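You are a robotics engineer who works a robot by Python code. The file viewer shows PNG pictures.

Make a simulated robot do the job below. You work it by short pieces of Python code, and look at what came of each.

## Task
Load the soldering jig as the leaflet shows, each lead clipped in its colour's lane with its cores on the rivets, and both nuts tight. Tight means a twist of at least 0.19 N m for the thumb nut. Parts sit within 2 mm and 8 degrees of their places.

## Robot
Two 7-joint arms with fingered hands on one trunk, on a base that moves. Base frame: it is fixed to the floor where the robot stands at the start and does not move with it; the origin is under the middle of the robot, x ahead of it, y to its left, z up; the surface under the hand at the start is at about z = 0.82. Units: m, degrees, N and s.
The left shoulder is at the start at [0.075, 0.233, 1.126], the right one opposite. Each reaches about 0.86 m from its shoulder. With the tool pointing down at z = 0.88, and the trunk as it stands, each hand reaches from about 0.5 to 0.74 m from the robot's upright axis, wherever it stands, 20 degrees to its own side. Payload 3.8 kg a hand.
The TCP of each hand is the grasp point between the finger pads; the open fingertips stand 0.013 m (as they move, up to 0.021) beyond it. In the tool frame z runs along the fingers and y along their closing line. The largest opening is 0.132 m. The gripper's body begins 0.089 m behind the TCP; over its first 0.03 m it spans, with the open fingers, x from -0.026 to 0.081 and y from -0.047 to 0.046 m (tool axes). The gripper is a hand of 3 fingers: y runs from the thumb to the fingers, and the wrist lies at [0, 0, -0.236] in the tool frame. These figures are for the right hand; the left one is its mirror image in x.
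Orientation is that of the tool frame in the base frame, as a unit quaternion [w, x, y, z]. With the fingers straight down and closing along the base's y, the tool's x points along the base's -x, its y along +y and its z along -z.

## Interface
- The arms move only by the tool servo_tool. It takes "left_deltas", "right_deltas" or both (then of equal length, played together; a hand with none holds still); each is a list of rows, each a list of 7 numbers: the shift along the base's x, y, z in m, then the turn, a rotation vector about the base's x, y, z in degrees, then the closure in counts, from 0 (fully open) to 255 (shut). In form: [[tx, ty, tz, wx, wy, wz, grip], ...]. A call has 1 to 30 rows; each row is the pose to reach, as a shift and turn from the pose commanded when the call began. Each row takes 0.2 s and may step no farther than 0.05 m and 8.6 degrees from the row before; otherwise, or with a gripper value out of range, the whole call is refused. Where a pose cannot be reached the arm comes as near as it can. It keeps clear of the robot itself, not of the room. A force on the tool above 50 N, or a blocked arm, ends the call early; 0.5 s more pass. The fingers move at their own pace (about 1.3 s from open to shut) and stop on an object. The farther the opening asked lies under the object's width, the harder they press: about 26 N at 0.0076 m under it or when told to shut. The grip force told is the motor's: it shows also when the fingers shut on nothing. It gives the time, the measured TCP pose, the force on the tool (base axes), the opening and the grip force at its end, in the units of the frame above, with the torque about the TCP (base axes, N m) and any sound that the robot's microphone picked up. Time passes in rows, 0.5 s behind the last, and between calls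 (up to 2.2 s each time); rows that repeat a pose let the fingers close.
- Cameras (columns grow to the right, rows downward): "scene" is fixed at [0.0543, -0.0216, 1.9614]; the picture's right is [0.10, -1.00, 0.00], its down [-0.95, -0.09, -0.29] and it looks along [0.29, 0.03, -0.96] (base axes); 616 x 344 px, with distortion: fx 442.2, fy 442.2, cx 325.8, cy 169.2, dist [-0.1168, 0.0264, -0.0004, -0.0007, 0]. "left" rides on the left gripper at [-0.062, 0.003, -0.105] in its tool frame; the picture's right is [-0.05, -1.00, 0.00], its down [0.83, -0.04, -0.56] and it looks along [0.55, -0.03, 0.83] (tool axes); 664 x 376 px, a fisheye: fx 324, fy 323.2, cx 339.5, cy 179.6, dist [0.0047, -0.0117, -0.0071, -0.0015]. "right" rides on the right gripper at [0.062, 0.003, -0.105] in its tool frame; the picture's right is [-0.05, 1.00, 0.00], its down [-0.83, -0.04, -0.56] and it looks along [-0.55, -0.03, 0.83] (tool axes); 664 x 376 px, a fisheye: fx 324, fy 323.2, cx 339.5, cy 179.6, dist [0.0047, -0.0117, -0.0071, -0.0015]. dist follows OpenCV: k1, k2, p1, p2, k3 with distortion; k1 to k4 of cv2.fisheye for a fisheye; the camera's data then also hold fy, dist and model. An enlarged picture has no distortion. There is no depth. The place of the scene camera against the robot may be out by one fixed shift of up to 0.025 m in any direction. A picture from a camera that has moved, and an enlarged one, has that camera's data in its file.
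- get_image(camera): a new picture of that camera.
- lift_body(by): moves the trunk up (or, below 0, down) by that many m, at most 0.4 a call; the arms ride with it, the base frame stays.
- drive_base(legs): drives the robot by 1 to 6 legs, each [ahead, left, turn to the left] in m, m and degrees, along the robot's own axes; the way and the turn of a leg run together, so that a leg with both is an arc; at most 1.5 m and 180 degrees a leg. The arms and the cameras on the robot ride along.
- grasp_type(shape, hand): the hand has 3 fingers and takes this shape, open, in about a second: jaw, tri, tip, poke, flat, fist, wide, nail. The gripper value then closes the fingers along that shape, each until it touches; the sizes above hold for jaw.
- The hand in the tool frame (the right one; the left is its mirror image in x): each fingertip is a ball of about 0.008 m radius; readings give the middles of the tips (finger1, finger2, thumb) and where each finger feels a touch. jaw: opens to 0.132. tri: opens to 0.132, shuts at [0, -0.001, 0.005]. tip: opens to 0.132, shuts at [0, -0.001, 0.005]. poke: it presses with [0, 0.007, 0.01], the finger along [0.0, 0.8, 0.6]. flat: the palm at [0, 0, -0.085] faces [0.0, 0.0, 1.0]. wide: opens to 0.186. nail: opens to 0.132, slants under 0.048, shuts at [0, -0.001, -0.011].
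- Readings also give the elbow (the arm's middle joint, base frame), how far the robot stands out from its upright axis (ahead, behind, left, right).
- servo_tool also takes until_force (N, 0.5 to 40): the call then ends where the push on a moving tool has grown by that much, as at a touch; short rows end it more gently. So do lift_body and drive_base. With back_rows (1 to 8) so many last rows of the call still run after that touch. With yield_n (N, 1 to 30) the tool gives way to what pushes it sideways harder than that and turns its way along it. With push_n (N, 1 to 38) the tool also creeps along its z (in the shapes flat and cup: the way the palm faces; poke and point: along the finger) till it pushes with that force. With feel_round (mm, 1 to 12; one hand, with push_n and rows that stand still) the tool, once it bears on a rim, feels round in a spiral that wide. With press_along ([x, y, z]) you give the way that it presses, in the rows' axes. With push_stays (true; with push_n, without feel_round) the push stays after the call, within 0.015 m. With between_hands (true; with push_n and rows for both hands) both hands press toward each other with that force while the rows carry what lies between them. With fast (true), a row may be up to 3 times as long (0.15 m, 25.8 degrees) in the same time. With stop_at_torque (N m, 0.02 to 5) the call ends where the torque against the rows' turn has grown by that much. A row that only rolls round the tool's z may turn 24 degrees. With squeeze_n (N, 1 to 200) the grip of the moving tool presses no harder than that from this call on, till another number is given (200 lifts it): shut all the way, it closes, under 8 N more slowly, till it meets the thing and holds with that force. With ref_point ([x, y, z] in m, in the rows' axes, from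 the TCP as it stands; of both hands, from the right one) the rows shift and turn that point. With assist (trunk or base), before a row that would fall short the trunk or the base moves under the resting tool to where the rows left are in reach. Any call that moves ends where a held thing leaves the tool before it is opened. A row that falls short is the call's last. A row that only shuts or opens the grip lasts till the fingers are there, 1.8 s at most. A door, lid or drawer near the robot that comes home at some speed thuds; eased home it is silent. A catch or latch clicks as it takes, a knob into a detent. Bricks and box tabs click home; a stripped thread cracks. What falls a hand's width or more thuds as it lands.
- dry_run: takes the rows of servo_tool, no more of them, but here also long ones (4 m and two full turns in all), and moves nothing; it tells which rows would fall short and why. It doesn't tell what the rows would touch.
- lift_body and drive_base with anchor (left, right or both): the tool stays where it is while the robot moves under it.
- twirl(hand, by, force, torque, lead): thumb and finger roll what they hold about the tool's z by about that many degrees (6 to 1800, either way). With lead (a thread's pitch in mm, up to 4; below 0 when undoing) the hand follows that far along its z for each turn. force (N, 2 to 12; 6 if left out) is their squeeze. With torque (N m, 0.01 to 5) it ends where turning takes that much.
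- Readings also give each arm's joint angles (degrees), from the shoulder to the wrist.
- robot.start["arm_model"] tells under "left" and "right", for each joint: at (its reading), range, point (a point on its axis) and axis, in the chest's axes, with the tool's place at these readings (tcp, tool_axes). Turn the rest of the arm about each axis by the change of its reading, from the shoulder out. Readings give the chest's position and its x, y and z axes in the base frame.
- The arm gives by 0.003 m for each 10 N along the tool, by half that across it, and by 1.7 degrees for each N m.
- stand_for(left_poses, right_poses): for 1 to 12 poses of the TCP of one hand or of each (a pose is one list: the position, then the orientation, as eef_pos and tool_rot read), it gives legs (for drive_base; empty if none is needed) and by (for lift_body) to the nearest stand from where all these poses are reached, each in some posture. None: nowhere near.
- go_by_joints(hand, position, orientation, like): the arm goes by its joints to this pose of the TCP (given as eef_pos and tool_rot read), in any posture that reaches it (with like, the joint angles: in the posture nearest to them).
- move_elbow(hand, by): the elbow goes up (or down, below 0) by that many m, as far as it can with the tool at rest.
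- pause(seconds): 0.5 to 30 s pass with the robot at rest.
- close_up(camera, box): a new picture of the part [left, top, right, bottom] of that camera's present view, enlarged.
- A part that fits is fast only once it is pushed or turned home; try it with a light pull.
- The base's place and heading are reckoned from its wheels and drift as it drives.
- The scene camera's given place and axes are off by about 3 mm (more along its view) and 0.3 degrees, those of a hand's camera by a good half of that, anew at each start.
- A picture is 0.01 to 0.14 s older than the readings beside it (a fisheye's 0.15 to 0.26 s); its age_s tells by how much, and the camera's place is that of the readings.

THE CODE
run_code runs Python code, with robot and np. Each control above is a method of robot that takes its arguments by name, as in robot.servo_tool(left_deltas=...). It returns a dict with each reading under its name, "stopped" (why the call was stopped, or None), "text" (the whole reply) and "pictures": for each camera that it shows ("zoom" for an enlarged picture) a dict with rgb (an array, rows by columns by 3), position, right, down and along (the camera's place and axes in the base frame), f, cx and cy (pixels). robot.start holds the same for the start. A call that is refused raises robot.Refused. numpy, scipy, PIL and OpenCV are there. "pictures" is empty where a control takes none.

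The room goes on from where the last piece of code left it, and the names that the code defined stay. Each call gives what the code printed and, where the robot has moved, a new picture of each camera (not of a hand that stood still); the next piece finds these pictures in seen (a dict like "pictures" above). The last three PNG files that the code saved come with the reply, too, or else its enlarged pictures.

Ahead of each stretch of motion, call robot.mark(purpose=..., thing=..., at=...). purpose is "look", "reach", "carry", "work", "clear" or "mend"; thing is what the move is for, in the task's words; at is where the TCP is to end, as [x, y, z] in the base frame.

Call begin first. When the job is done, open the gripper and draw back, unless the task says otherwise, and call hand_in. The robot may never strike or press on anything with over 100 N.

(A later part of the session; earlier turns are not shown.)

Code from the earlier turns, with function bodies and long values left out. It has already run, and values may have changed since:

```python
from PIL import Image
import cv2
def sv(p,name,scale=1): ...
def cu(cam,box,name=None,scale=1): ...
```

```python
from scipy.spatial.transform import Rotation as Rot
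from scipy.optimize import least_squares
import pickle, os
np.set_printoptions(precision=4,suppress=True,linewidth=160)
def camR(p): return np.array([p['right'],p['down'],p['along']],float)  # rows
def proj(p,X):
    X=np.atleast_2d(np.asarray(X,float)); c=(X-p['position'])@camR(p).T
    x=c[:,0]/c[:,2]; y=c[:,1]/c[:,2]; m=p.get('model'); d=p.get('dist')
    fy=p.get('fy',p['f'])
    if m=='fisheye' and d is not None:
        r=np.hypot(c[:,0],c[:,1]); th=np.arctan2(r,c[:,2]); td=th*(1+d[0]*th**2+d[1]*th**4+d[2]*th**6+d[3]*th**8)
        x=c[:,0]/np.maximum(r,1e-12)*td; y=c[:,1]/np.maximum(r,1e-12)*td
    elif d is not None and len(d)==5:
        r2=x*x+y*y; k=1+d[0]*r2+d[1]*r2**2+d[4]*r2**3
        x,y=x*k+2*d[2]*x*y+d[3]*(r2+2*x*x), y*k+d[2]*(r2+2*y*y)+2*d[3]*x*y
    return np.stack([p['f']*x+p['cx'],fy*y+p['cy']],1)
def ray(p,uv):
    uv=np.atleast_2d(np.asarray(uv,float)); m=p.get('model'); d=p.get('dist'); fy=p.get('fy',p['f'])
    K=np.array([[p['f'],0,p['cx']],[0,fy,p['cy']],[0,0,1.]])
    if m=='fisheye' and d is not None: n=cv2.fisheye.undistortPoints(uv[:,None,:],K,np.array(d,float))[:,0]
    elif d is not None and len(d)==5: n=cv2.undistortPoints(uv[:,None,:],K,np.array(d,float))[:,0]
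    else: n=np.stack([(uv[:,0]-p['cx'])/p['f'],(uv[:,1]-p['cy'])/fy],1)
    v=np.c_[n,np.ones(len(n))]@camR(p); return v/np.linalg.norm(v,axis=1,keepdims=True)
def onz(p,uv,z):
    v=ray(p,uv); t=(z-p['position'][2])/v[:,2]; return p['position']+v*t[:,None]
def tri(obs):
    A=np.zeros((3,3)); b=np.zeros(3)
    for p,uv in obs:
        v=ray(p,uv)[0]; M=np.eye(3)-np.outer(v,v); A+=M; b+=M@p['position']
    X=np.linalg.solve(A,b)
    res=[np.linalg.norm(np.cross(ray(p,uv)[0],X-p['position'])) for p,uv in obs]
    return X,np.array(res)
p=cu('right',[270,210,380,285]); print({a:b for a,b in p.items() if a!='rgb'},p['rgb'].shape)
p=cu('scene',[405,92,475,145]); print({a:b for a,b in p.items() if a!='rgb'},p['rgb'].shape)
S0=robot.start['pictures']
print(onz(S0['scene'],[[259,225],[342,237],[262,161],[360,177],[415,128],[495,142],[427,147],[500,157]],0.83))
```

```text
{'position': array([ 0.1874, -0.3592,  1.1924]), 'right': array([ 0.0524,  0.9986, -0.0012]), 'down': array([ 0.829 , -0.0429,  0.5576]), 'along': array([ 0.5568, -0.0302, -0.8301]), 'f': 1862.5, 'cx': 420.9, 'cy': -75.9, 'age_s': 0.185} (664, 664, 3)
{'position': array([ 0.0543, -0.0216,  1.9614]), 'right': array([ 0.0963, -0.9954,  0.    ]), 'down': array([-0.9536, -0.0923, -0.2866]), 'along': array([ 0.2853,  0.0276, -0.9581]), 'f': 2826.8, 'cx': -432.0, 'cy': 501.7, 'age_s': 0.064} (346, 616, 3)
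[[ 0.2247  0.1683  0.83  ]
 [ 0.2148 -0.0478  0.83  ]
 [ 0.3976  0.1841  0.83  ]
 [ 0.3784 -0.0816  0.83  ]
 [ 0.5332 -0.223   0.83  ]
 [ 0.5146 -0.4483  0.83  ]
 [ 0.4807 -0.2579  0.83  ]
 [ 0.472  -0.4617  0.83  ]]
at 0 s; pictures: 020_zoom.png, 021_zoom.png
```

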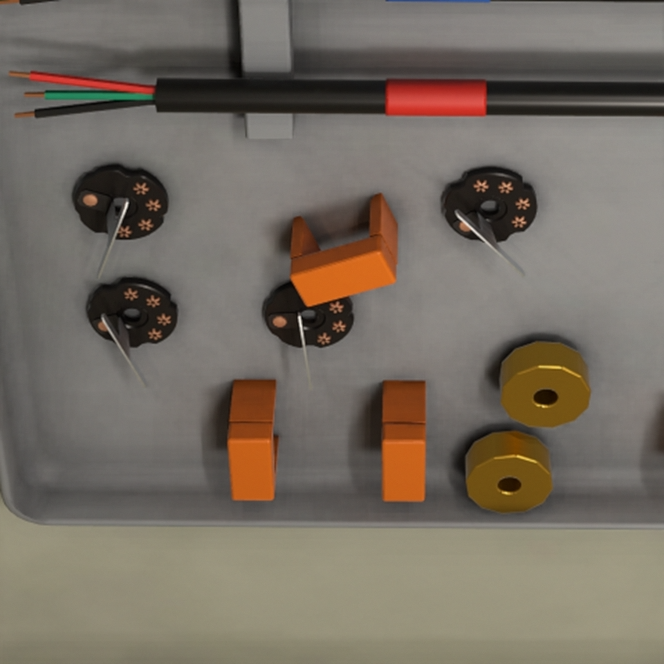

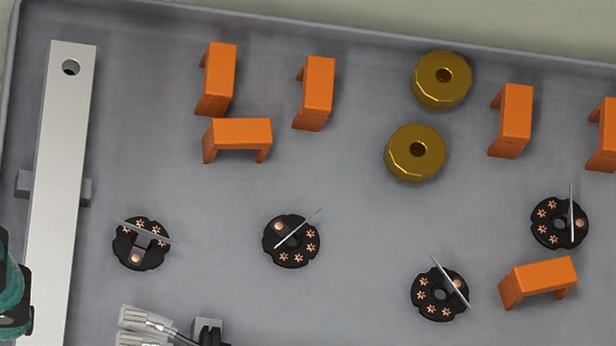

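```python
from PIL import ImageDraw
def mosaic(cam,box,full=None):
    """6x tiles over a box of the raw picture"""
    w,h=(96,54) if cam=='scene' else (104,104)
    if cam=='scene': sx,sy=88,46
    else: sx,sy=88,88
    l,t,r,b=box; W,H=(616,344) if cam=='scene' else (664,376)
    nx=max(1,int(np.ceil((r-l-w)/sx))+1); ny=max(1,int(np.ceil((b-t-h)/sy))+1)
    xs=np.linspace(l,r-w,nx) if nx>1 else [(l+r-w)/2]; ys=np.linspace(t,b-h,ny) if ny>1 else [(t+b-h)/2]
    out=[]
    for y in ys:
        for x in xs:
            x0=min(max(x,0),W-w); y0=min(max(y,0),H-h)
            out.append(cu(cam,[x0,y0,x0+w,y0+h]))
    return out
def sample(tiles,X):
    """colour at world points X (N,3) from best tile"""
    N=len(X); best=np.full(N,-1e9); col=np.zeros((N,3),np.float32)
    for p in tiles:
        H,W=p['rgb'].shape[:2]
        c=(X-p['position'])@camR(p).T
        uv=proj(p,X); m=np.minimum(np.minimum(uv[:,0],W-1-uv[:,0]),np.minimum(uv[:,1],H-1-uv[:,1]))
        m[c[:,2]<=0]=-1
        sel=(m>best)&(m>0)
        if sel.any():
            u=uv[sel].astype(np.float32); n=len(u); pad=(-n)%1000
            u=np.r_[u,np.zeros((pad,2),np.float32)].reshape(-1,1000,2)
            col[sel]=cv2.remap(p['rgb'],u[...,0],u[...,1],cv2.INTER_CUBIC).reshape(-1,3)[:n]; best[sel]=m[sel]
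    return col
def ortho(tiles,xr,yr,z,res=0.0002,grid=0.01,name=None,marks=None):
    """top view: up=+x, left=+y"""
    xs=np.arange(xr[1],xr[0],-res); ys=np.arange(yr[1],yr[0],-res)
    XX,YY=np.meshgrid(xs,ys,indexing='ij')
    img=sample(tiles,np.c_[XX.ravel(),YY.ravel(),np.full(XX.size,z)]).reshape(len(xs),len(ys),3).astype(np.uint8)
    im=Image.fromarray(img)
    if grid:
        d=ImageDraw.Draw(im,'RGBA')
        for x in np.arange(np.ceil(xr[0]/grid)*grid,xr[1],grid):
            v=(xr[1]-x)/res; d.line([(0,v),(im.width,v)],fill=(0,255,255,60)); d.text((2,v-11),'%.3f'%x,fill=(255,255,0,255))
        for y in np.arange(np.ceil(yr[0]/grid)*grid,yr[1],grid):
            u=(yr[1]-y)/res; d.line([(u,0),(u,im.height)],fill=(0,255,255,60)); d.text((u+2,2),'%.3f'%y,fill=(255,255,0,255))
    if marks is not None:
        d=ImageDraw.Draw(im)
        for m in marks:
            u=(yr[1]-m[1])/res; v=(xr[1]-m[0])/res; d.line([(u-5,v),(u+5,v)],fill=(255,0,255)); d.line([(u,v-5),(u,v+5)],fill=(255,0,255))
    if name: im.save(name)
    return im
import time
t=time.time()
M0={'scene':mosaic('scene',[236,85,520,256]),'right':mosaic('right',[232,55,520,285]),'left':mosaic('left',[60,20,664,280])}
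print(time.time()-t,[len(v) for v in M0.values()])
ortho(M0['scene'],(0.17,0.63),(-0.52,0.24),0.83,0.0005,0.05,'a.png')
ortho(M0['right'],(0.24,0.63),(-0.52,-0.13),0.83,0.0004,0.05,'b.png')
ortho(M0['left'],(0.17,0.63),(-0.52,0.24),0.83,0.0005,0.05,'c.png')
```

```text
50.41629385948181 [16, 12, 21]
at 0 s; pictures: a.png, b.png, c.png
```

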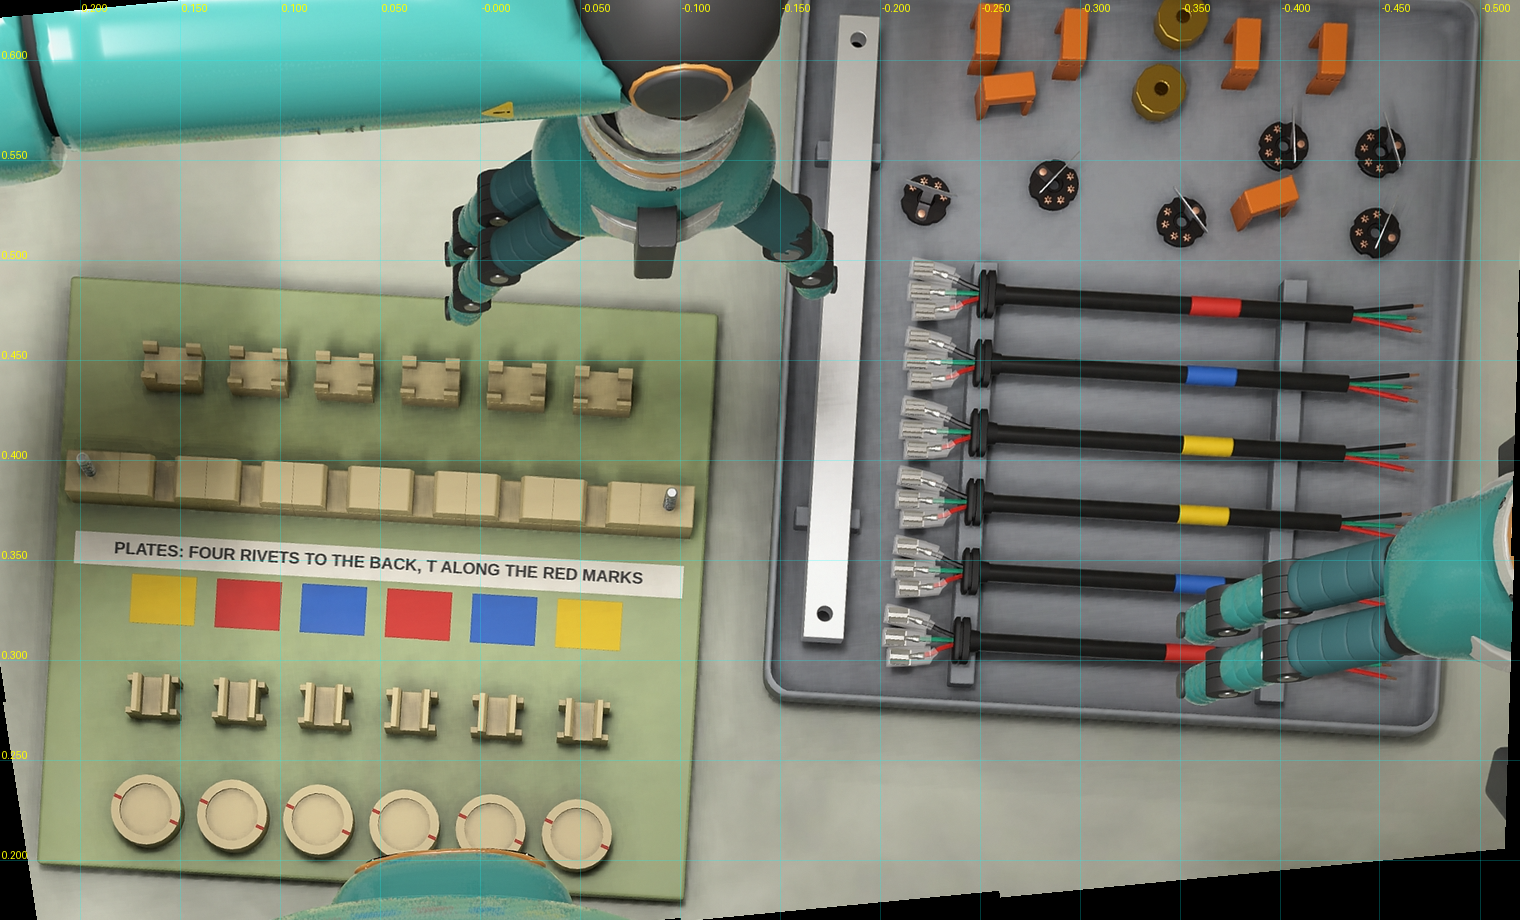

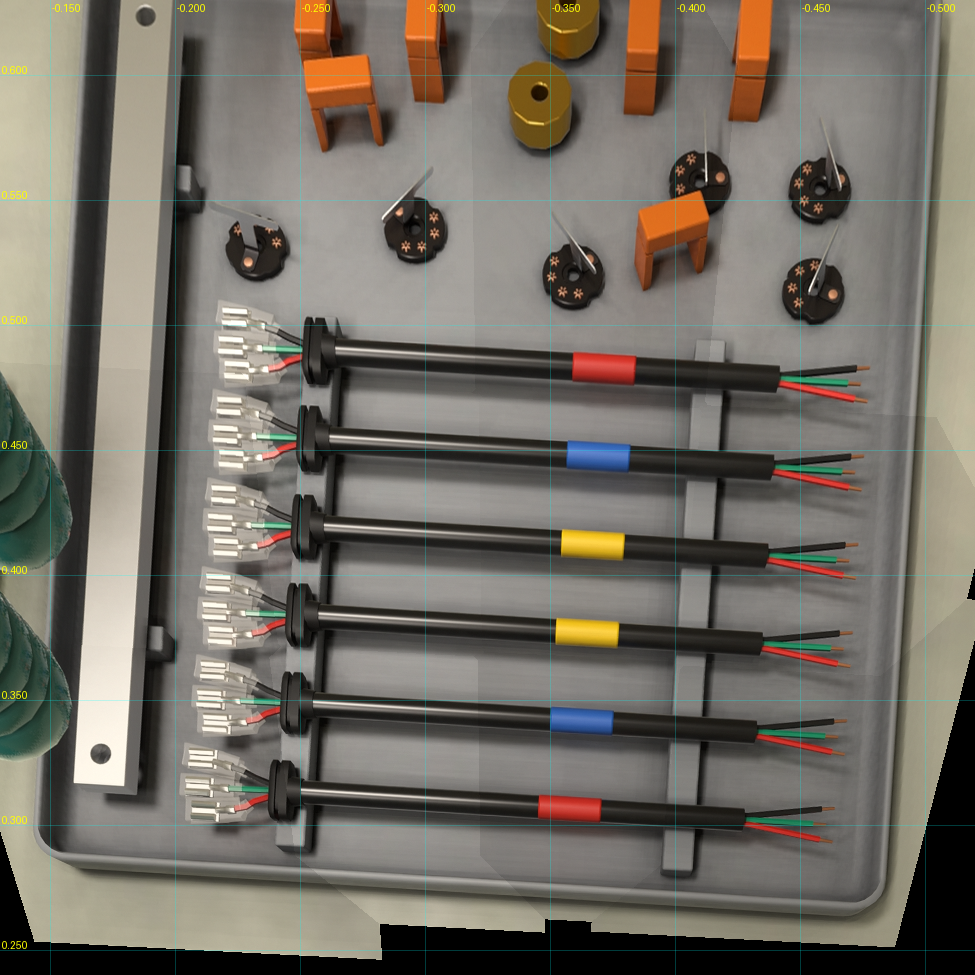

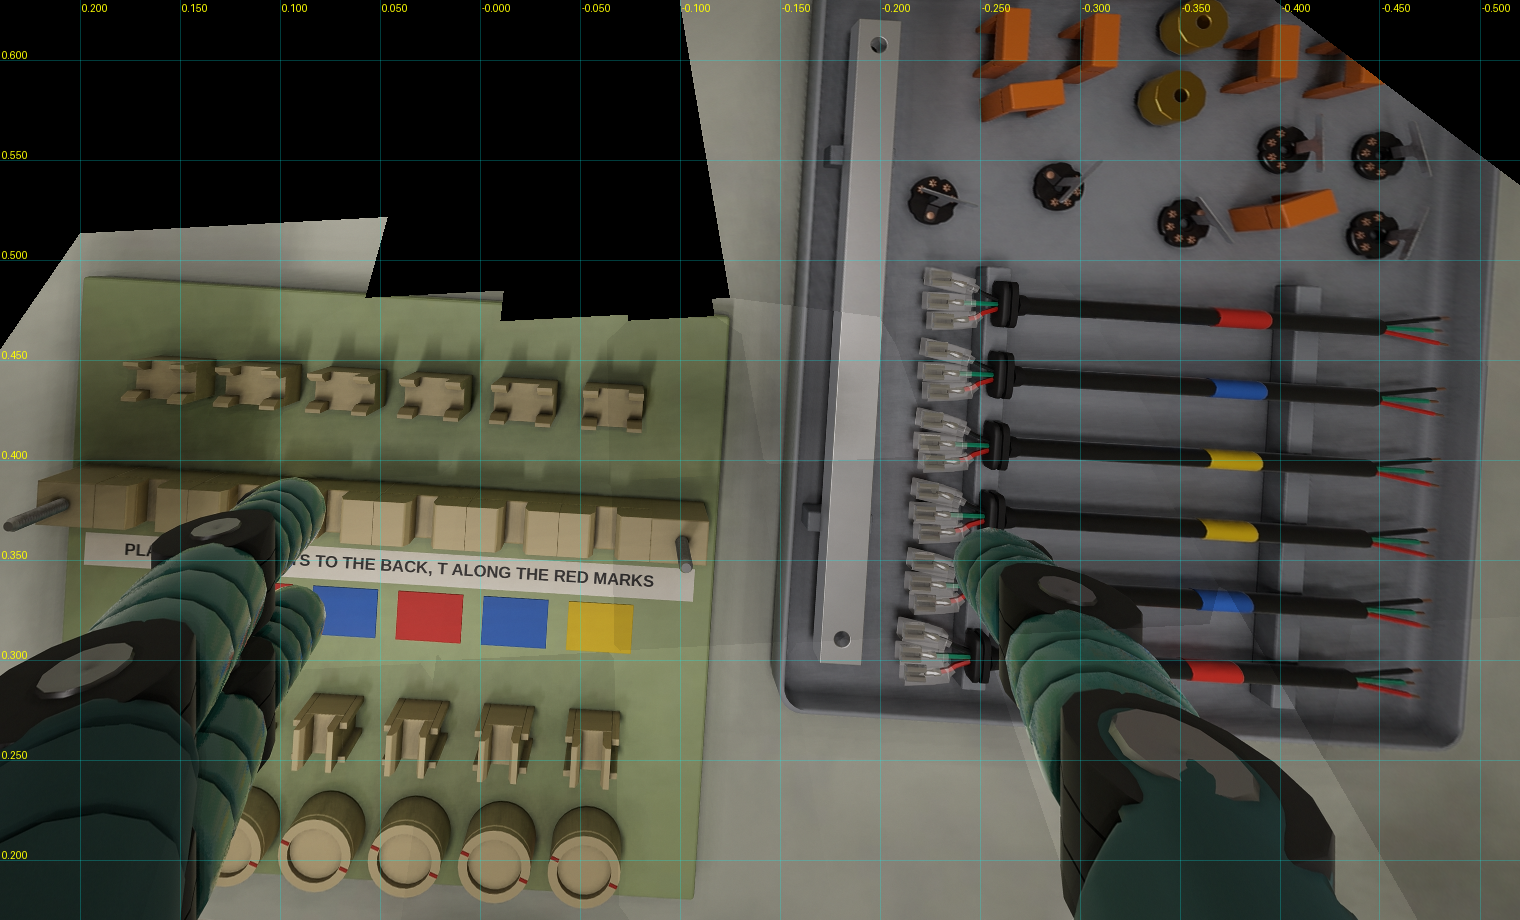

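```python
def Rdown(yaw):
    """tool pointing down; yaw=0: closing along base y (tool y=+y, tool x=-x)"""
    return Rot.from_euler('z',yaw,degrees=True)*Rot.from_matrix(np.array([[-1,0,0],[0,1,0],[0,0,-1.]]))
def q_of(R):
    q=R.as_quat(); return [float(q[3]),float(q[0]),float(q[1]),float(q[2])]
def R_of(q): return Rot.from_quat([q[1],q[2],q[3],q[0]])
st=robot.start
def dry(hand,poses,cur=None):
    cur=cur or st
    p0=np.array(cur[hand+'_eef_pos']); R0=R_of(cur[hand+'_tool_rot'])
    rows=[list(map(float,np.r_[np.array(p)-p0,(R*R0.inv()).as_rotvec(degrees=True),0])) for p,R in poses]
    return robot.dry_run(**{hand+'_deltas':rows})
for P,yaw in [([0.53,-0.23,0.85],0),([0.22,0.16,0.87],0),([0.22,0.16,0.87],90),([0.22,-0.05,0.87],0),([0.22,-0.05,0.87],70),([0.22,-0.05,0.87],-110),([0.6,-0.43,0.85],0),([0.39,0.19,0.88],0)]:
    r=dry('right',[([P[0],P[1],0.98],Rdown(yaw)),(P,Rdown(yaw))]); print(P,yaw,r['text'])
print(r.keys())
```

```text
[0.53, -0.23, 0.85] 0 right hand would fall short: row 1, 2 (row 1: joint 2 at its end (1 is at the shoulder); short by 0.015 m and 0.0 degrees; another posture of the arm reaches the last pose; with assist the robot looks for a place from which the rows are in reach)
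right fingertips at the last pose, as now bent (base frame): [[0.518, -0.156, 0.845], [0.542, -0.156, 0.845], [0.53, -0.305, 0.846]]
[0.22, 0.16, 0.87] 0 right hand would fall short: row 1, 2 (row 1: joint 2, 7 at its end (1 is at the shoulder); short by 0.28 m and 0.0 degrees; another posture of the arm reaches the last pose; with assist the robot looks for a place from which the rows are in reach)
right fingertips at the last pose, as now bent (base frame): [[0.208, 0.234, 0.865], [0.232, 0.234, 0.865], [0.22, 0.085, 0.866]]
[0.22, 0.16, 0.87] 90 right hand would fall short: row 1, 2 (row 1: joint 2 at its end (1 is at the shoulder); short by 0.271 m and 46.0 degrees; another posture of the arm reaches the last pose; with assist the robot looks for a place from which the rows are in reach)
right fingertips at the last pose, as now bent (base frame): [[0.146, 0.148, 0.865], [0.146, 0.172, 0.865], [0.295, 0.16, 0.866]]
[0.22, -0.05, 0.87] 0 right hand would fall short: row 1, 2 (row 1: joint 2, 4, 7 at its end (1 is at the shoulder); short by 0.082 m and 0.0 degrees; the last pose is in reach with the trunk moved by -0.2 m; with assist the robot looks for a place from which the rows are in reach)
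right fingertips at the last pose, as now bent (base frame): [[0.208, 0.024, 0.865], [0.232, 0.024, 0.865], [0.22, -0.125, 0.866]]
[0.22, -0.05, 0.87] 70 right hand would fall short: row 1, 2 (row 1: joint 2, 4 at its end (1 is at the shoulder); short by 0.065 m and 14.0 degrees; the last pose is in reach with the trunk moved by -0.35 m; with assist the robot looks for a place from which the rows are in reach)
right fingertips at the last pose, as now bent (base frame): [[0.147, -0.036, 0.865], [0.155, -0.014, 0.865], [0.291, -0.076, 0.866]]
[0.22, -0.05, 0.87] -110 right hand would fall short: row 1, 2 (row 1: joint 7 at its end (1 is at the shoulder); short by 0.271 m and 90.0 degrees; the last pose is in reach with the trunk moved by -0.35 m; with assist the robot looks for a place from which the rows are in reach)
right fingertips at the last pose, as now bent (base frame): [[0.294, -0.064, 0.865], [0.286, -0.087, 0.865], [0.15, -0.025, 0.866]]
[0.6, -0.43, 0.85] 0 right hand would fall short: row 1, 2 (row 1: joint 2 at its end (1 is at the shoulder); short by 0.018 m and 0.0 degrees; another posture of the arm reaches the last pose; with assist the robot looks for a place from which the rows are in reach)
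right fingertips at the last pose, as now bent (base frame): [[0.588, -0.356, 0.845], [0.612, -0.356, 0.845], [0.6, -0.505, 0.846]]
[0.39, 0.19, 0.88] 0 right hand would fall short: row 1, 2 (row 1: joint 2, 7 at its end (1 is at the shoulder); short by 0.317 m and 0.0 degrees; the last pose is in reach with the trunk moved by 0.05 m; with assist the robot looks for a place from which the rows are in reach)
right fingertips at the last pose, as now bent (base frame): [[0.378, 0.264, 0.875], [0.402, 0.264, 0.875], [0.39, 0.115, 0.876]]
dict_keys(['stopped', 'text', 'right hand would fall short', 'right fingertips at the last pose, as now bent (base frame)', 'pictures'])
at 0 s; pictures: scene
```

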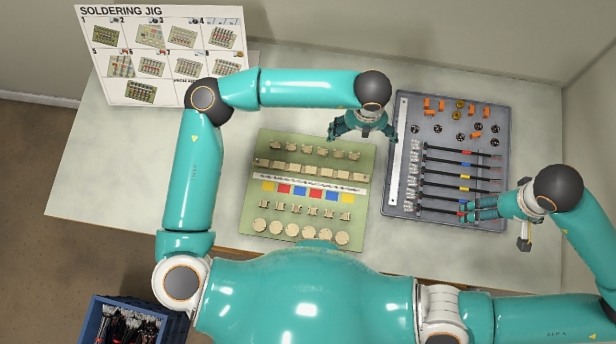

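```python
AM=robot.start['arm_model']
def rotm(a,t):
    a=np.asarray(a,float); a=a/np.linalg.norm(a); K=np.array([[0,-a[2],a[1]],[a[2],0,-a[0]],[-a[1],a[0],0]])
    return np.eye(3)+np.sin(t)*K+(1-np.cos(t))*K@K
def fk(hand,q,chest,full=False):
    m=AM[hand]; R=np.eye(3); t=np.zeros(3); pts=[]; axs=[]
    for i in range(7):
        p=np.array(m['point'][i]); a=np.array(m['axis'][i]); pts.append(R@p+t); axs.append(R@a)
        Ri=rotm(a,np.radians(q[i]-m['at'][i])); t=R@(p-Ri@p)+t; R=R@Ri
    cp,C=chest  # C columns = chest axes in base
    P=C@(R@np.array(m['tcp'])+t)+cp; T=C@R@np.array(m['tool_axes']).T
    if full: return P,T,np.array(pts)@C.T+cp,np.array(axs)@C.T
    return P,T
def chest_of(r): return np.array(r['chest position']),np.array(r['chest axes']).T
ch0=chest_of(robot.start)
for h in ['left','right']:
    P,T,pts,axs=fk(h,robot.start[h+'_joint angles'],ch0,True); print(P,robot.start[h+'_eef_pos']); print(T); print(pts); 
def ik(hand,P,R,chest,q0,w=0.0,qref=None,it=100,margin=0):
    rng=np.array(AM[hand]['range'],float); lo=rng[:,0]+margin; hi=rng[:,1]-margin
    q=np.clip(np.array(q0,float),lo,hi); Rm=R.as_matrix() if hasattr(R,'as_matrix') else R
    for k in range(it):
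        p,T,pts,axs=fk(hand,q,chest,True)
        e=np.r_[P-p,0.3*Rot.from_matrix(Rm@T.T).as_rotvec()]
        if np.linalg.norm(e)<2e-4: break
        J=np.r_[np.cross(axs,p-pts).T,0.3*axs.T]
        act=np.ones(7,bool)
        for _ in range(3):
            Ja=J*act; dq=np.degrees(Ja.T@np.linalg.solve(Ja@Ja.T+1e-4*np.eye(6),e))
            s=np.abs(dq).max(); dq*=min(1,15/max(s,1e-9))
            bad=((q+dq<lo)&(dq<0)&(q<=lo+1e-6))|((q+dq>hi)&(dq>0)&(q>=hi-1e-6))
            if not bad.any(): break
            act&=~bad
        q=np.clip(q+dq,lo,hi)
    return q,np.linalg.norm(e)
def all_ik(hand,P,R,chest,n=40,seed=0):
    rs=np.random.RandomState(seed); rng=np.array(AM[hand]['range'],float); out=[]
    for i in range(n):
        q,e=ik(hand,np.array(P),R,chest,rs.uniform(rng[:,0],rng[:,1]),it=60)
        if e<1e-3: out.append(q)
    return out
t=time.time()
for P in [[0.53,-0.23,0.85],[0.38,0.16,0.87]]:
    for q in sorted(all_ik('right',P,Rdown(0),ch0,60),key=lambda q:q[0]): print(q.round(0),fk('right',q,ch0,True)[2][3].round(2))
    print()
print(time.time()-t)
```

```text
[ 0.4325 -0.0784  0.9869] [0.4331, -0.0789, 0.9871]
[[-1.     -0.0002  0.0007]
 [-0.0002  1.      0.0008]
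 [-0.0007  0.0009 -1.    ]]
[[ 0.0484  0.1739  1.1034]
 [ 0.0755  0.2334  1.1254]
 [ 0.169   0.2373  1.1499]
 [ 0.3882  0.2168  1.2077]
 [ 0.4217  0.1234  1.2178]
 [ 0.4324 -0.0786  1.2232]
 [ 0.4324 -0.0785  1.1683]]
[ 0.2495 -0.3618  1.0869] [0.2495, -0.3614, 1.0876]
[[-1.      0.0006 -0.0005]
 [ 0.0007  1.     -0.0015]
 [ 0.0005 -0.0015 -1.    ]]
[[ 0.0484 -0.1739  1.1034]
 [ 0.0433 -0.2427  1.1063]
 [ 0.046  -0.338   1.1225]
 [ 0.0734 -0.5564  1.1805]
 [ 0.1393 -0.5077  1.2373]
 [ 0.2496 -0.3615  1.3233]
 [ 0.2496 -0.3615  1.2683]]
[  69.   47.  -25.   96.   63. -115.  -46.] [ 0.31 -0.4   0.97]
[  69.   47.  -25.   96.   63. -115.  -46.] [ 0.31 -0.4   0.97]
[  69.   47.  -25.   96.   63. -115.  -45.] [ 0.31 -0.4   0.97]
[  69.   47.  -26.   96. -117.  115.  135.] [ 0.31 -0.41  0.97]
[  70.   48.  -27.   96.   65. -113.  -45.] [ 0.32 -0.41  0.98]
[  70.   48.  -27.   96. -115.  113.  135.] [ 0.32 -0.41  0.98]
[  75.   55.  -38.   96.   73. -105.  -41.] [ 0.32 -0.43  1.02]
[  75.   56.  -40.   96. -106.  104.  139.] [ 0.32 -0.43  1.02]
[  78.   58.  -44.   96.   77. -101.  -40.] [ 0.32 -0.44  1.04]
[  78.   58.  -45.   96.   77. -101.  -40.] [ 0.32 -0.44  1.04]
[ 81.  61. -50.  96.  80. -97. -39.] [ 0.32 -0.44  1.05]
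[  90.  -21.   64.   97.  -62. -115. -132.] [ 0.31 -0.06  0.97]
[ 90. -21.  64.  97. 118. 115.  47.] [ 0.31 -0.06  0.97]
[  90.  -21.   65.   97.  -63. -115. -133.] [ 0.31 -0.06  0.97]
[  90.  -21.   65.   97.  -63. -115. -133.] [ 0.31 -0.06  0.97]
[ 90. -21.  65.  97. 117. 114.  47.] [ 0.31 -0.06  0.98]
[ 91. -21.  65.  97. 117. 114.  47.] [ 0.31 -0.06  0.98]
[ 91. -21.  65.  97. 117. 114.  47.] [ 0.31 -0.06  0.98]
[ 91. -21.  65.  97. 117. 114.  47.] [ 0.31 -0.06  0.98]
[  91.  -21.   66.   97.  -64. -114. -133.] [ 0.31 -0.06  0.98]
[ 93. -22.  68.  97. 115. 112.  46.] [ 0.31 -0.06  0.98]
[123. -22. 112.  97.  93.  86.  40.] [ 0.32 -0.02  1.11]
[129. -19. 122.  97.  88.  80.  39.] [ 0.32 -0.02  1.14]
[ 129.   64. -122.   97.  -68.   58.  136.] [ 0.33 -0.4   1.23]
[ 130.   63. -123.   97.  113.  -57.  -44.] [ 0.33 -0.4   1.24]
[ 131.   63. -124.   97.  -67.   57.  136.] [ 0.33 -0.39  1.24]
[ 132.   62. -126.   97.  -65.   56.  135.] [ 0.33 -0.39  1.24]
[ 142.   53. -145.   96.  132.  -44.  -55.] [ 0.34 -0.34  1.29]
[143.  -7. 147.  96.  72.  61.  43.] [ 0.33 -0.06  1.22]
[ 143.   -6.  147.   96. -109.  -61. -137.] [ 0.33 -0.06  1.22]
[143.  -6. 147.  96.  71.  61.  43.] [ 0.33 -0.06  1.22]

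[  92.   -0.  -49.   84.   59. -115.   -1.] [ 0.35 -0.12  0.99]
[  92.   -0.  -49.   84.   60. -115.   -1.] [ 0.35 -0.12  0.99]
[  92.   -0.  -49.   84.   60. -115.   -1.] [ 0.35 -0.12  0.99]
[  92.   -0.  -49.   84.   60. -115.   -1.] [ 0.35 -0.12  0.99]
[  92.    0.  -49.   84.   60. -115.   -1.] [ 0.35 -0.12  1.  ]
[  92.    0.  -49.   84.   60. -115.   -1.] [ 0.35 -0.12  1.  ]
[  92.    0.  -49.   84.   60. -115.   -1.] [ 0.35 -0.12  1.  ]
[  93.    0.  -50.   84.   61. -114.   -0.] [ 0.35 -0.12  1.  ]
[  96.    3.  -54.   84.   65. -111.    2.] [ 0.36 -0.12  1.01]
[  97.    4.  -55.   84.   67. -109.    2.] [ 0.36 -0.13  1.02]
[ 100.    6.  -60.   84.   73. -105.    4.] [ 0.37 -0.13  1.04]
[133.  13. -98.  85. 112. -67.   3.] [ 0.37 -0.12  1.21]
[ 139.   12. -105.   85.  120.  -61.   -1.] [ 0.35 -0.11  1.24]
[ 143.   10. -110.   85.  126.  -57.   -4.] [ 0.34 -0.1   1.26]
[ 163.   -3. -135.   84.   -7.   43.  146.] [ 0.25 -0.02  1.3 ]
[ 170.  -11. -144.   83. -164.  -44.  -50.] [0.21 0.01 1.3 ]
[ 170.  -11. -145.   83. -164.  -44.  -50.] [0.21 0.01 1.3 ]

4.450311183929443
at 0 s; pictures: none, as the robot has not moved
```

```python
def code(r):
    t=r['text']
    if 'would fall short' not in t: return 'O'
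    if 'another posture' in t: return 'o'
    if 'trunk moved' in t: return 't'
    return '.'
t=time.time()
ys=np.arange(0.30,-0.56,-0.05)
for yaw in [65.5]:
  print('yaw',yaw,'   ',' '.join('%3d'%round(y*100) for y in ys))
  for x in [0.70,0.66,0.62,0.58,0.5,0.42,0.34,0.30,0.26,0.22]:
    print('%.2f        '%x,' '.join('  '+code(dry('right',[([x,y,0.86],Rdown(yaw))])) for y in ys))
print(time.time()-t)
```

```text
yaw 65.5      30  25  20  15  10   5   0  -5 -10 -15 -20 -25 -30 -35 -40 -45 -50 -55
0.70           t   t   t   t   t   t   .   .   t   t   t   t   t   t   .   .   t   .
0.66           t   t   t   t   t   t   t   o   o   o   o   o   o   o   o   o   .   .
0.62           t   t   t   t   t   t   t   o   o   o   o   o   o   o   o   o   o   t
0.58           t   .   t   t   t   t   t   o   o   o   o   o   o   o   o   o   o   o
0.50           t   t   o   t   t   t   t   t   t   o   o   O   O   O   O   O   O   O
0.42           .   o   t   t   t   t   t   t   t   t   O   O   O   O   O   O   O   O
0.34           o   o   o   t   t   t   o   o   o   O   O   O   O   O   O   O   O   O
0.30           o   o   o   t   o   o   o   o   o   O   O   O   O   O   O   O   O   O
0.26           o   t   t   o   o   o   o   o   t   t   t   t   t   O   O   O   O   O
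0.22           t   t   t   o   t   t   t   t   t   t   t   t   t   t   t   O   O   O
53.07854461669922
at 0 s; pictures: scene
```

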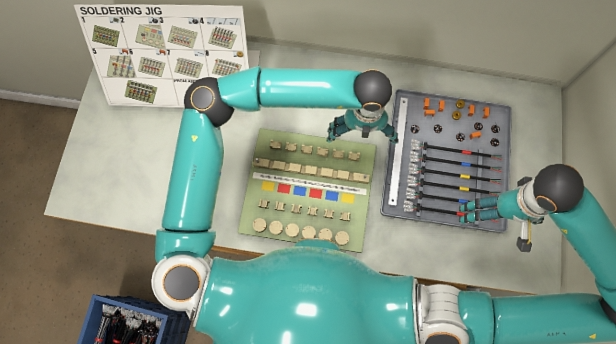

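```python
cu('scene',[400,0,616,344],'a.png',2)
sv(S0['right'],'b.png',2); sv(S0['left'],'c.png',2)
print(onz(S0['scene'],[[562,88],[561,292],[215,247],[45,215],[260,42]],0.82))
print(onz(S0['right'],[[203,290],[125,20],[400,303]],0.82))
```

```text
[[ 0.712  -0.6629  0.82  ]
 [ 0.1223 -0.6274  0.82  ]
 [ 0.1576  0.2761  0.82  ]
 [ 0.1897  0.7634  0.82  ]
 [ 0.7698  0.245   0.82  ]]
[[ 0.6978 -0.6689  0.82  ]
 [ 0.1777 -0.633   0.82  ]
 [ 0.7451 -0.2662  0.82  ]]
at 0 s; pictures: a.png, b.png, c.png
```

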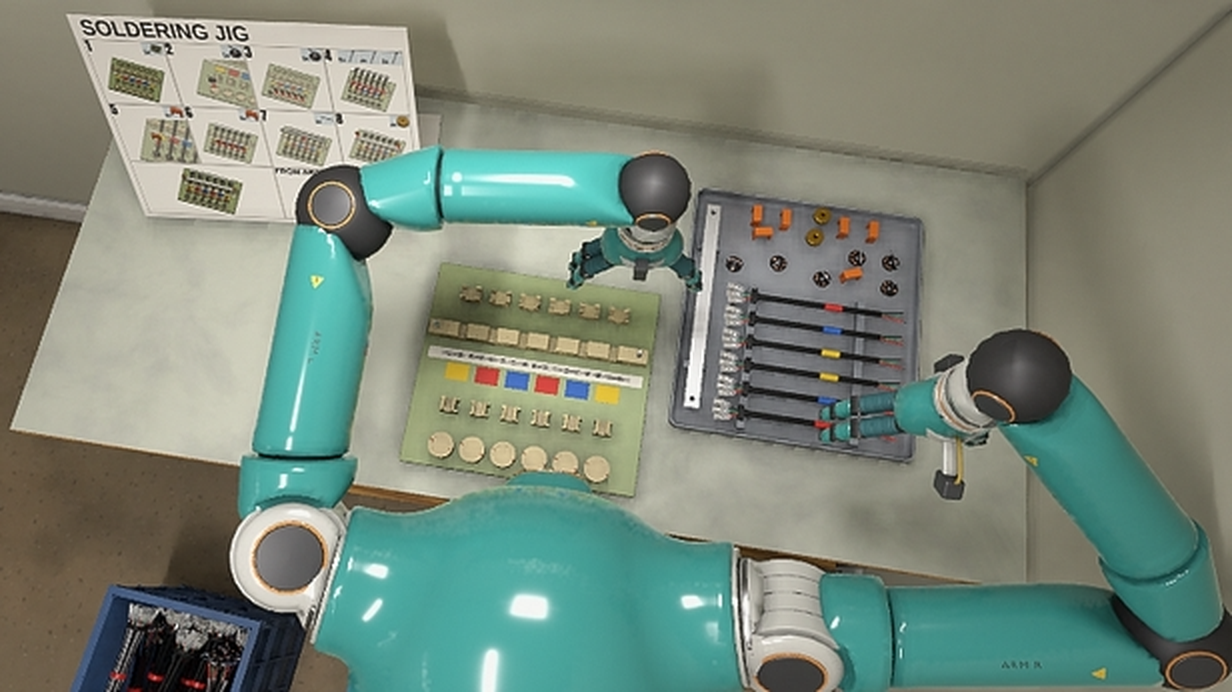

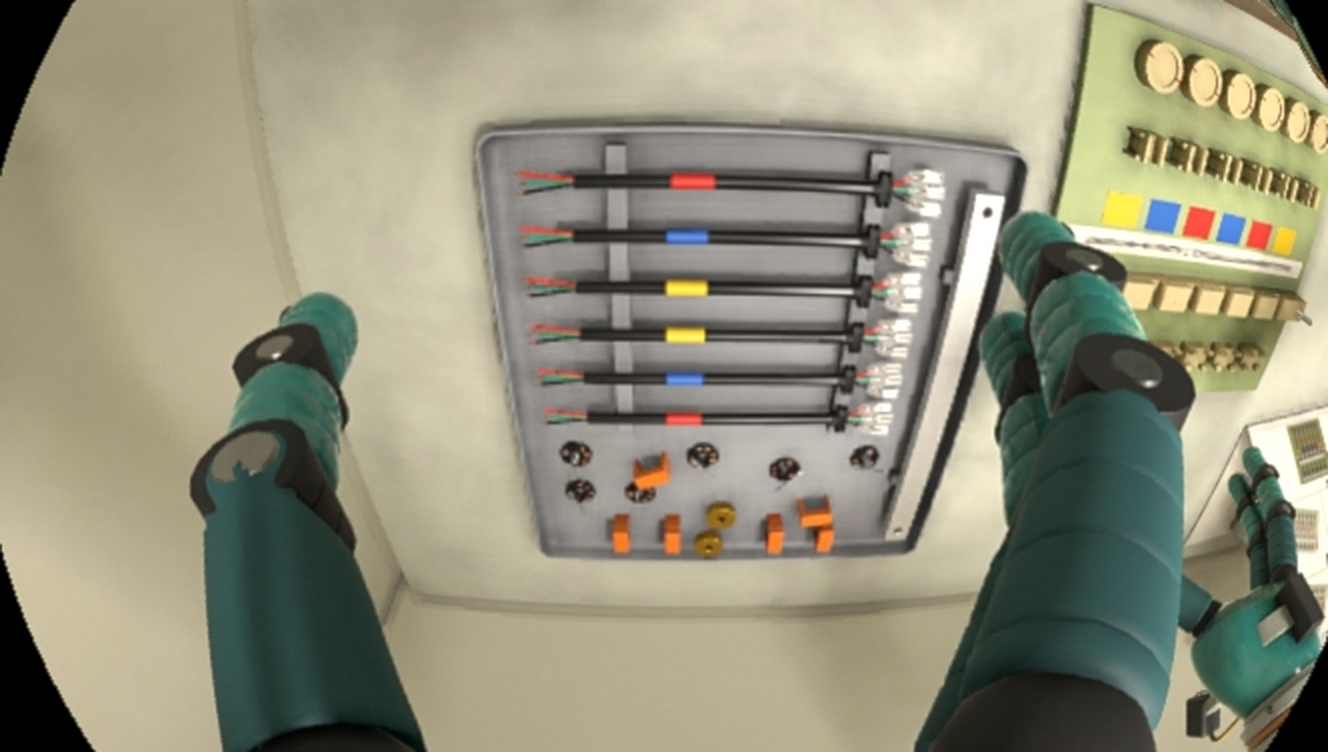

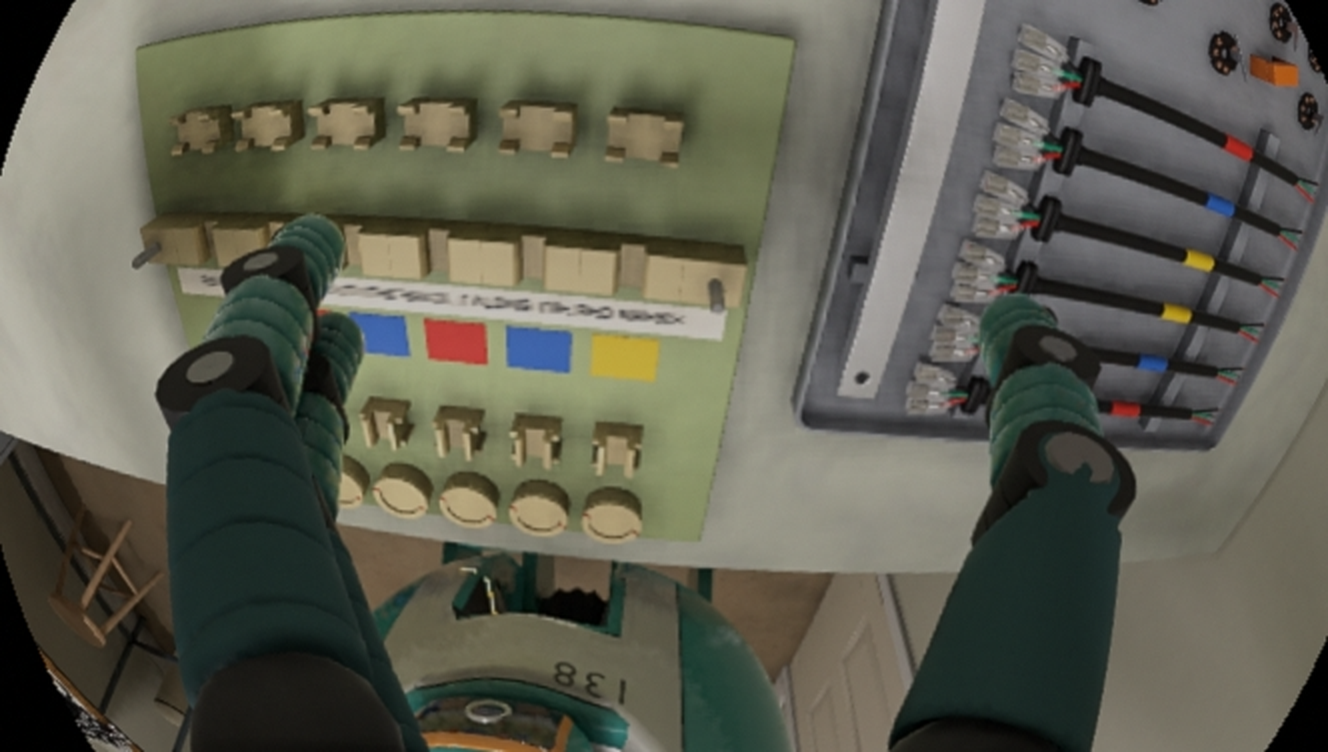

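```python
def view(tiles,target,span,name=None,n=800,up=(0,0,1)):
    """virtual pinhole camera at the tiles' position aimed at target; span = width in m at target"""
    c=tiles[0]['position']; a=np.array(target,float)-c; d=np.linalg.norm(a); a/=d
    r=np.cross(a,up); r/=np.linalg.norm(r); dn=np.cross(a,r); f=n*d/span
    v={'position':c,'right':r,'down':dn,'along':a,'f':f,'cx':(n-1)/2,'cy':(n-1)/2}
    U,V=np.meshgrid(np.arange(n),np.arange(n))
    X=c+(((U.ravel()-v['cx'])/f)[:,None]*r+((V.ravel()-v['cy'])/f)[:,None]*dn+a)
    v['rgb']=sample(tiles,X).reshape(n,n,3).astype(np.uint8)
    if name: sv(v,name)
    return v
def gam(v,g=0.6): return (255*(np.asarray(v['rgb'] if isinstance(v,dict) else v)/255.)**g).astype(np.uint8)
def cat(vs,name,g=1.0): sv(np.concatenate([gam(v,g) for v in vs],1),name)
T=[0.535,-0.26,0.835]
VA=[view(M0[c],T,0.11,n=700) for c in ['scene','right','left']]
cat(VA[:2],'a.png',0.7)
T=[0.54,-0.42,0.835]
VB=[view(M0[c],T,0.11,n=700) for c in ['scene','right','left']]
cat([VA[2],VB[2]],'b.png',0.6); cat(VB[:2],'c.png',0.7)
```

```text
at 0 s; pictures: a.png, b.png, c.png
```

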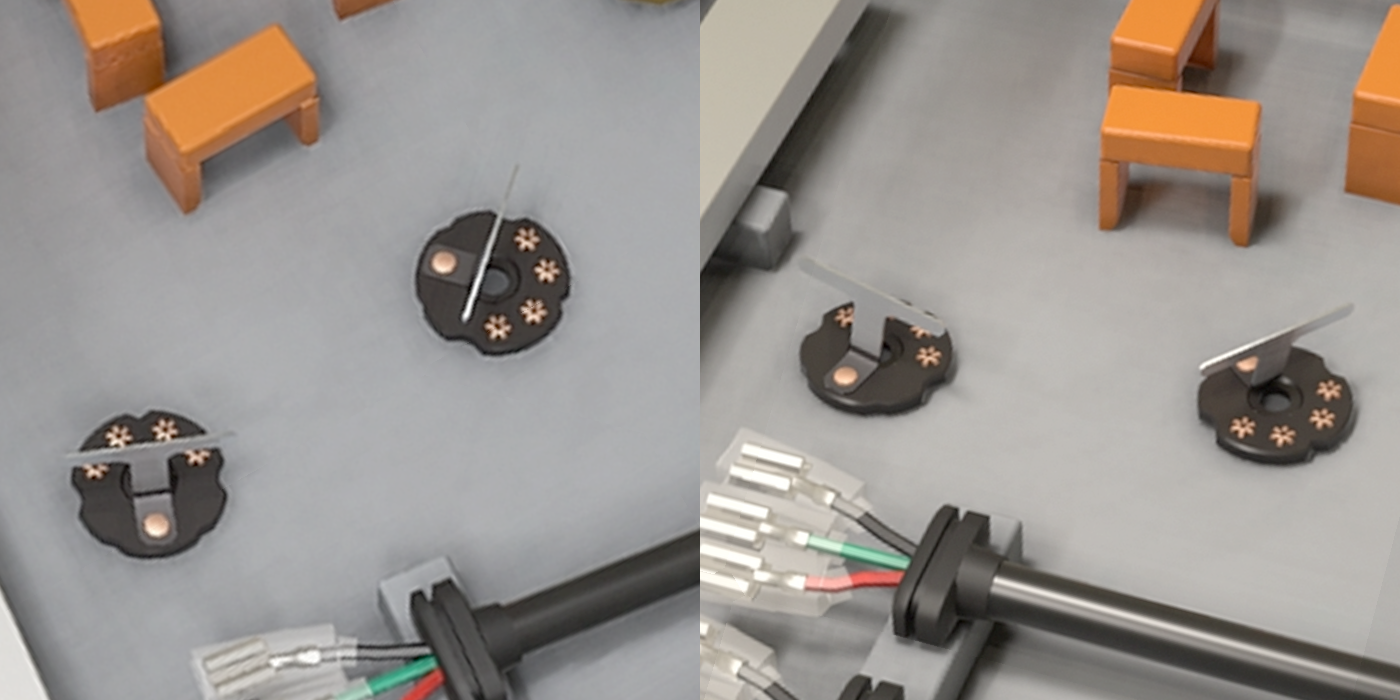

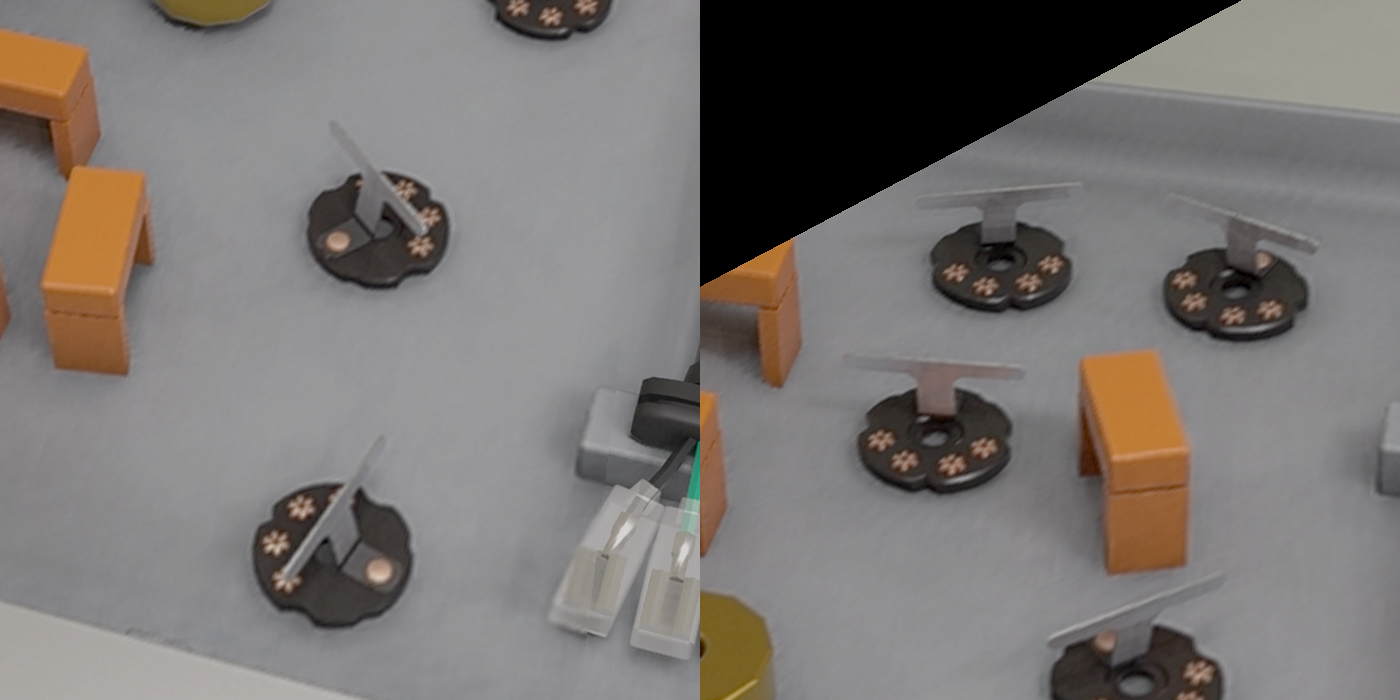

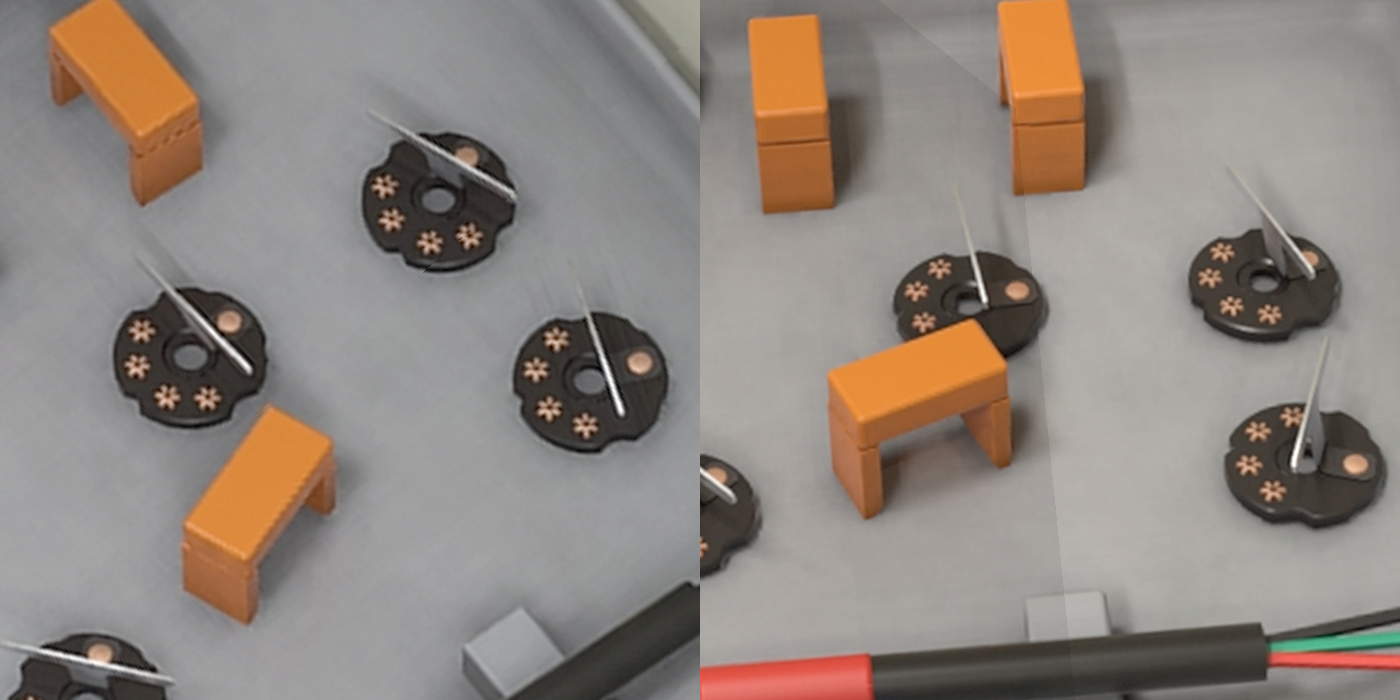

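```python
def T3(V,pts,use=(0,1,2),lab=''):
    X,res=tri([(V[i],pts[i]) for i in use if pts[i] is not None]); print(lab,X,(res*1000).round(1)); return X
pk={'P1 rivet':[(156,525),(145,376),(379,571)],'P1 TA':[(66,457),(100,261),(286,576)],'P1 TB':[(234,434),(244,331),(384,438)],
'P2 rivet':[(443,262),(548,364),(337,241)],'P2 TA':[(466,319),(502,370),(425,231)],'P2 TB':[(517,165),(653,307),(333,123)],
'P1 star4':[(198,456),(229,356),None],'P2 star':[(498,327),(543,427),(420,246)],
'clip top nl':[(181,153),(402,132),(44,286)],'clip top nr':[(315,74),(557,142),(75,168)],'clip foot nl':[(188,210),(402,228),(128,373)]}
for k,v in pk.items():
    if v[2] is not None: T3(VA,v,(1,2),k+' RL')
    T3(VA,v,(0,1),k+' SR')
```

```text
P1 rivet RL [ 0.5242 -0.2276  0.8285] [2.3 2.3]
P1 rivet SR [ 0.5297 -0.2244  0.8215] [3.4 3.4]
P1 TA RL [ 0.5356 -0.217   0.8406] [2.1 2.1]
P1 TA SR [ 0.5404 -0.2142  0.835 ] [2.9 2.9]
P1 TB RL [ 0.5271 -0.2435  0.8401] [2.2 2.2]
P1 TB SR [ 0.5336 -0.2402  0.8325] [3.3 3.3]
P2 rivet RL [ 0.5448 -0.2885  0.828 ] [2.1 2.1]
P2 rivet SR [ 0.5505 -0.2859  0.8215] [3.4 3.4]
P2 TA RL [ 0.5293 -0.2842  0.8402] [2.3 2.3]
P2 TA SR [ 0.5345 -0.2818  0.8343] [3.5 3.5]
P2 TB RL [ 0.5491 -0.3037  0.8403] [2.3 2.3]
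P2 TB SR [ 0.5549 -0.3014  0.8344] [3.4 3.4]
P1 star4 SR [ 0.5377 -0.2358  0.8214] [3.7 3.7]
P2 star RL [ 0.5311 -0.2909  0.8278] [2.3 2.3]
P2 star SR [ 0.5362 -0.2885  0.8217] [3.4 3.4]
clip top nl RL [ 0.5827 -0.2562  0.8407] [1.1 1.1]
clip top nl SR [ 0.5784 -0.2534  0.8399] [3.7 3.7]
clip top nr RL [ 0.5859 -0.2813  0.8409] [0.3 0.3]
clip top nr SR [ 0.5809 -0.2787  0.8415] [4. 4.]
clip foot nl RL [ 0.5725 -0.2568  0.8247] [2.3 2.3]
clip foot nl SR [ 0.5783 -0.2539  0.8187] [3.4 3.4]
at 0 s; pictures: none, as the robot has not moved
```

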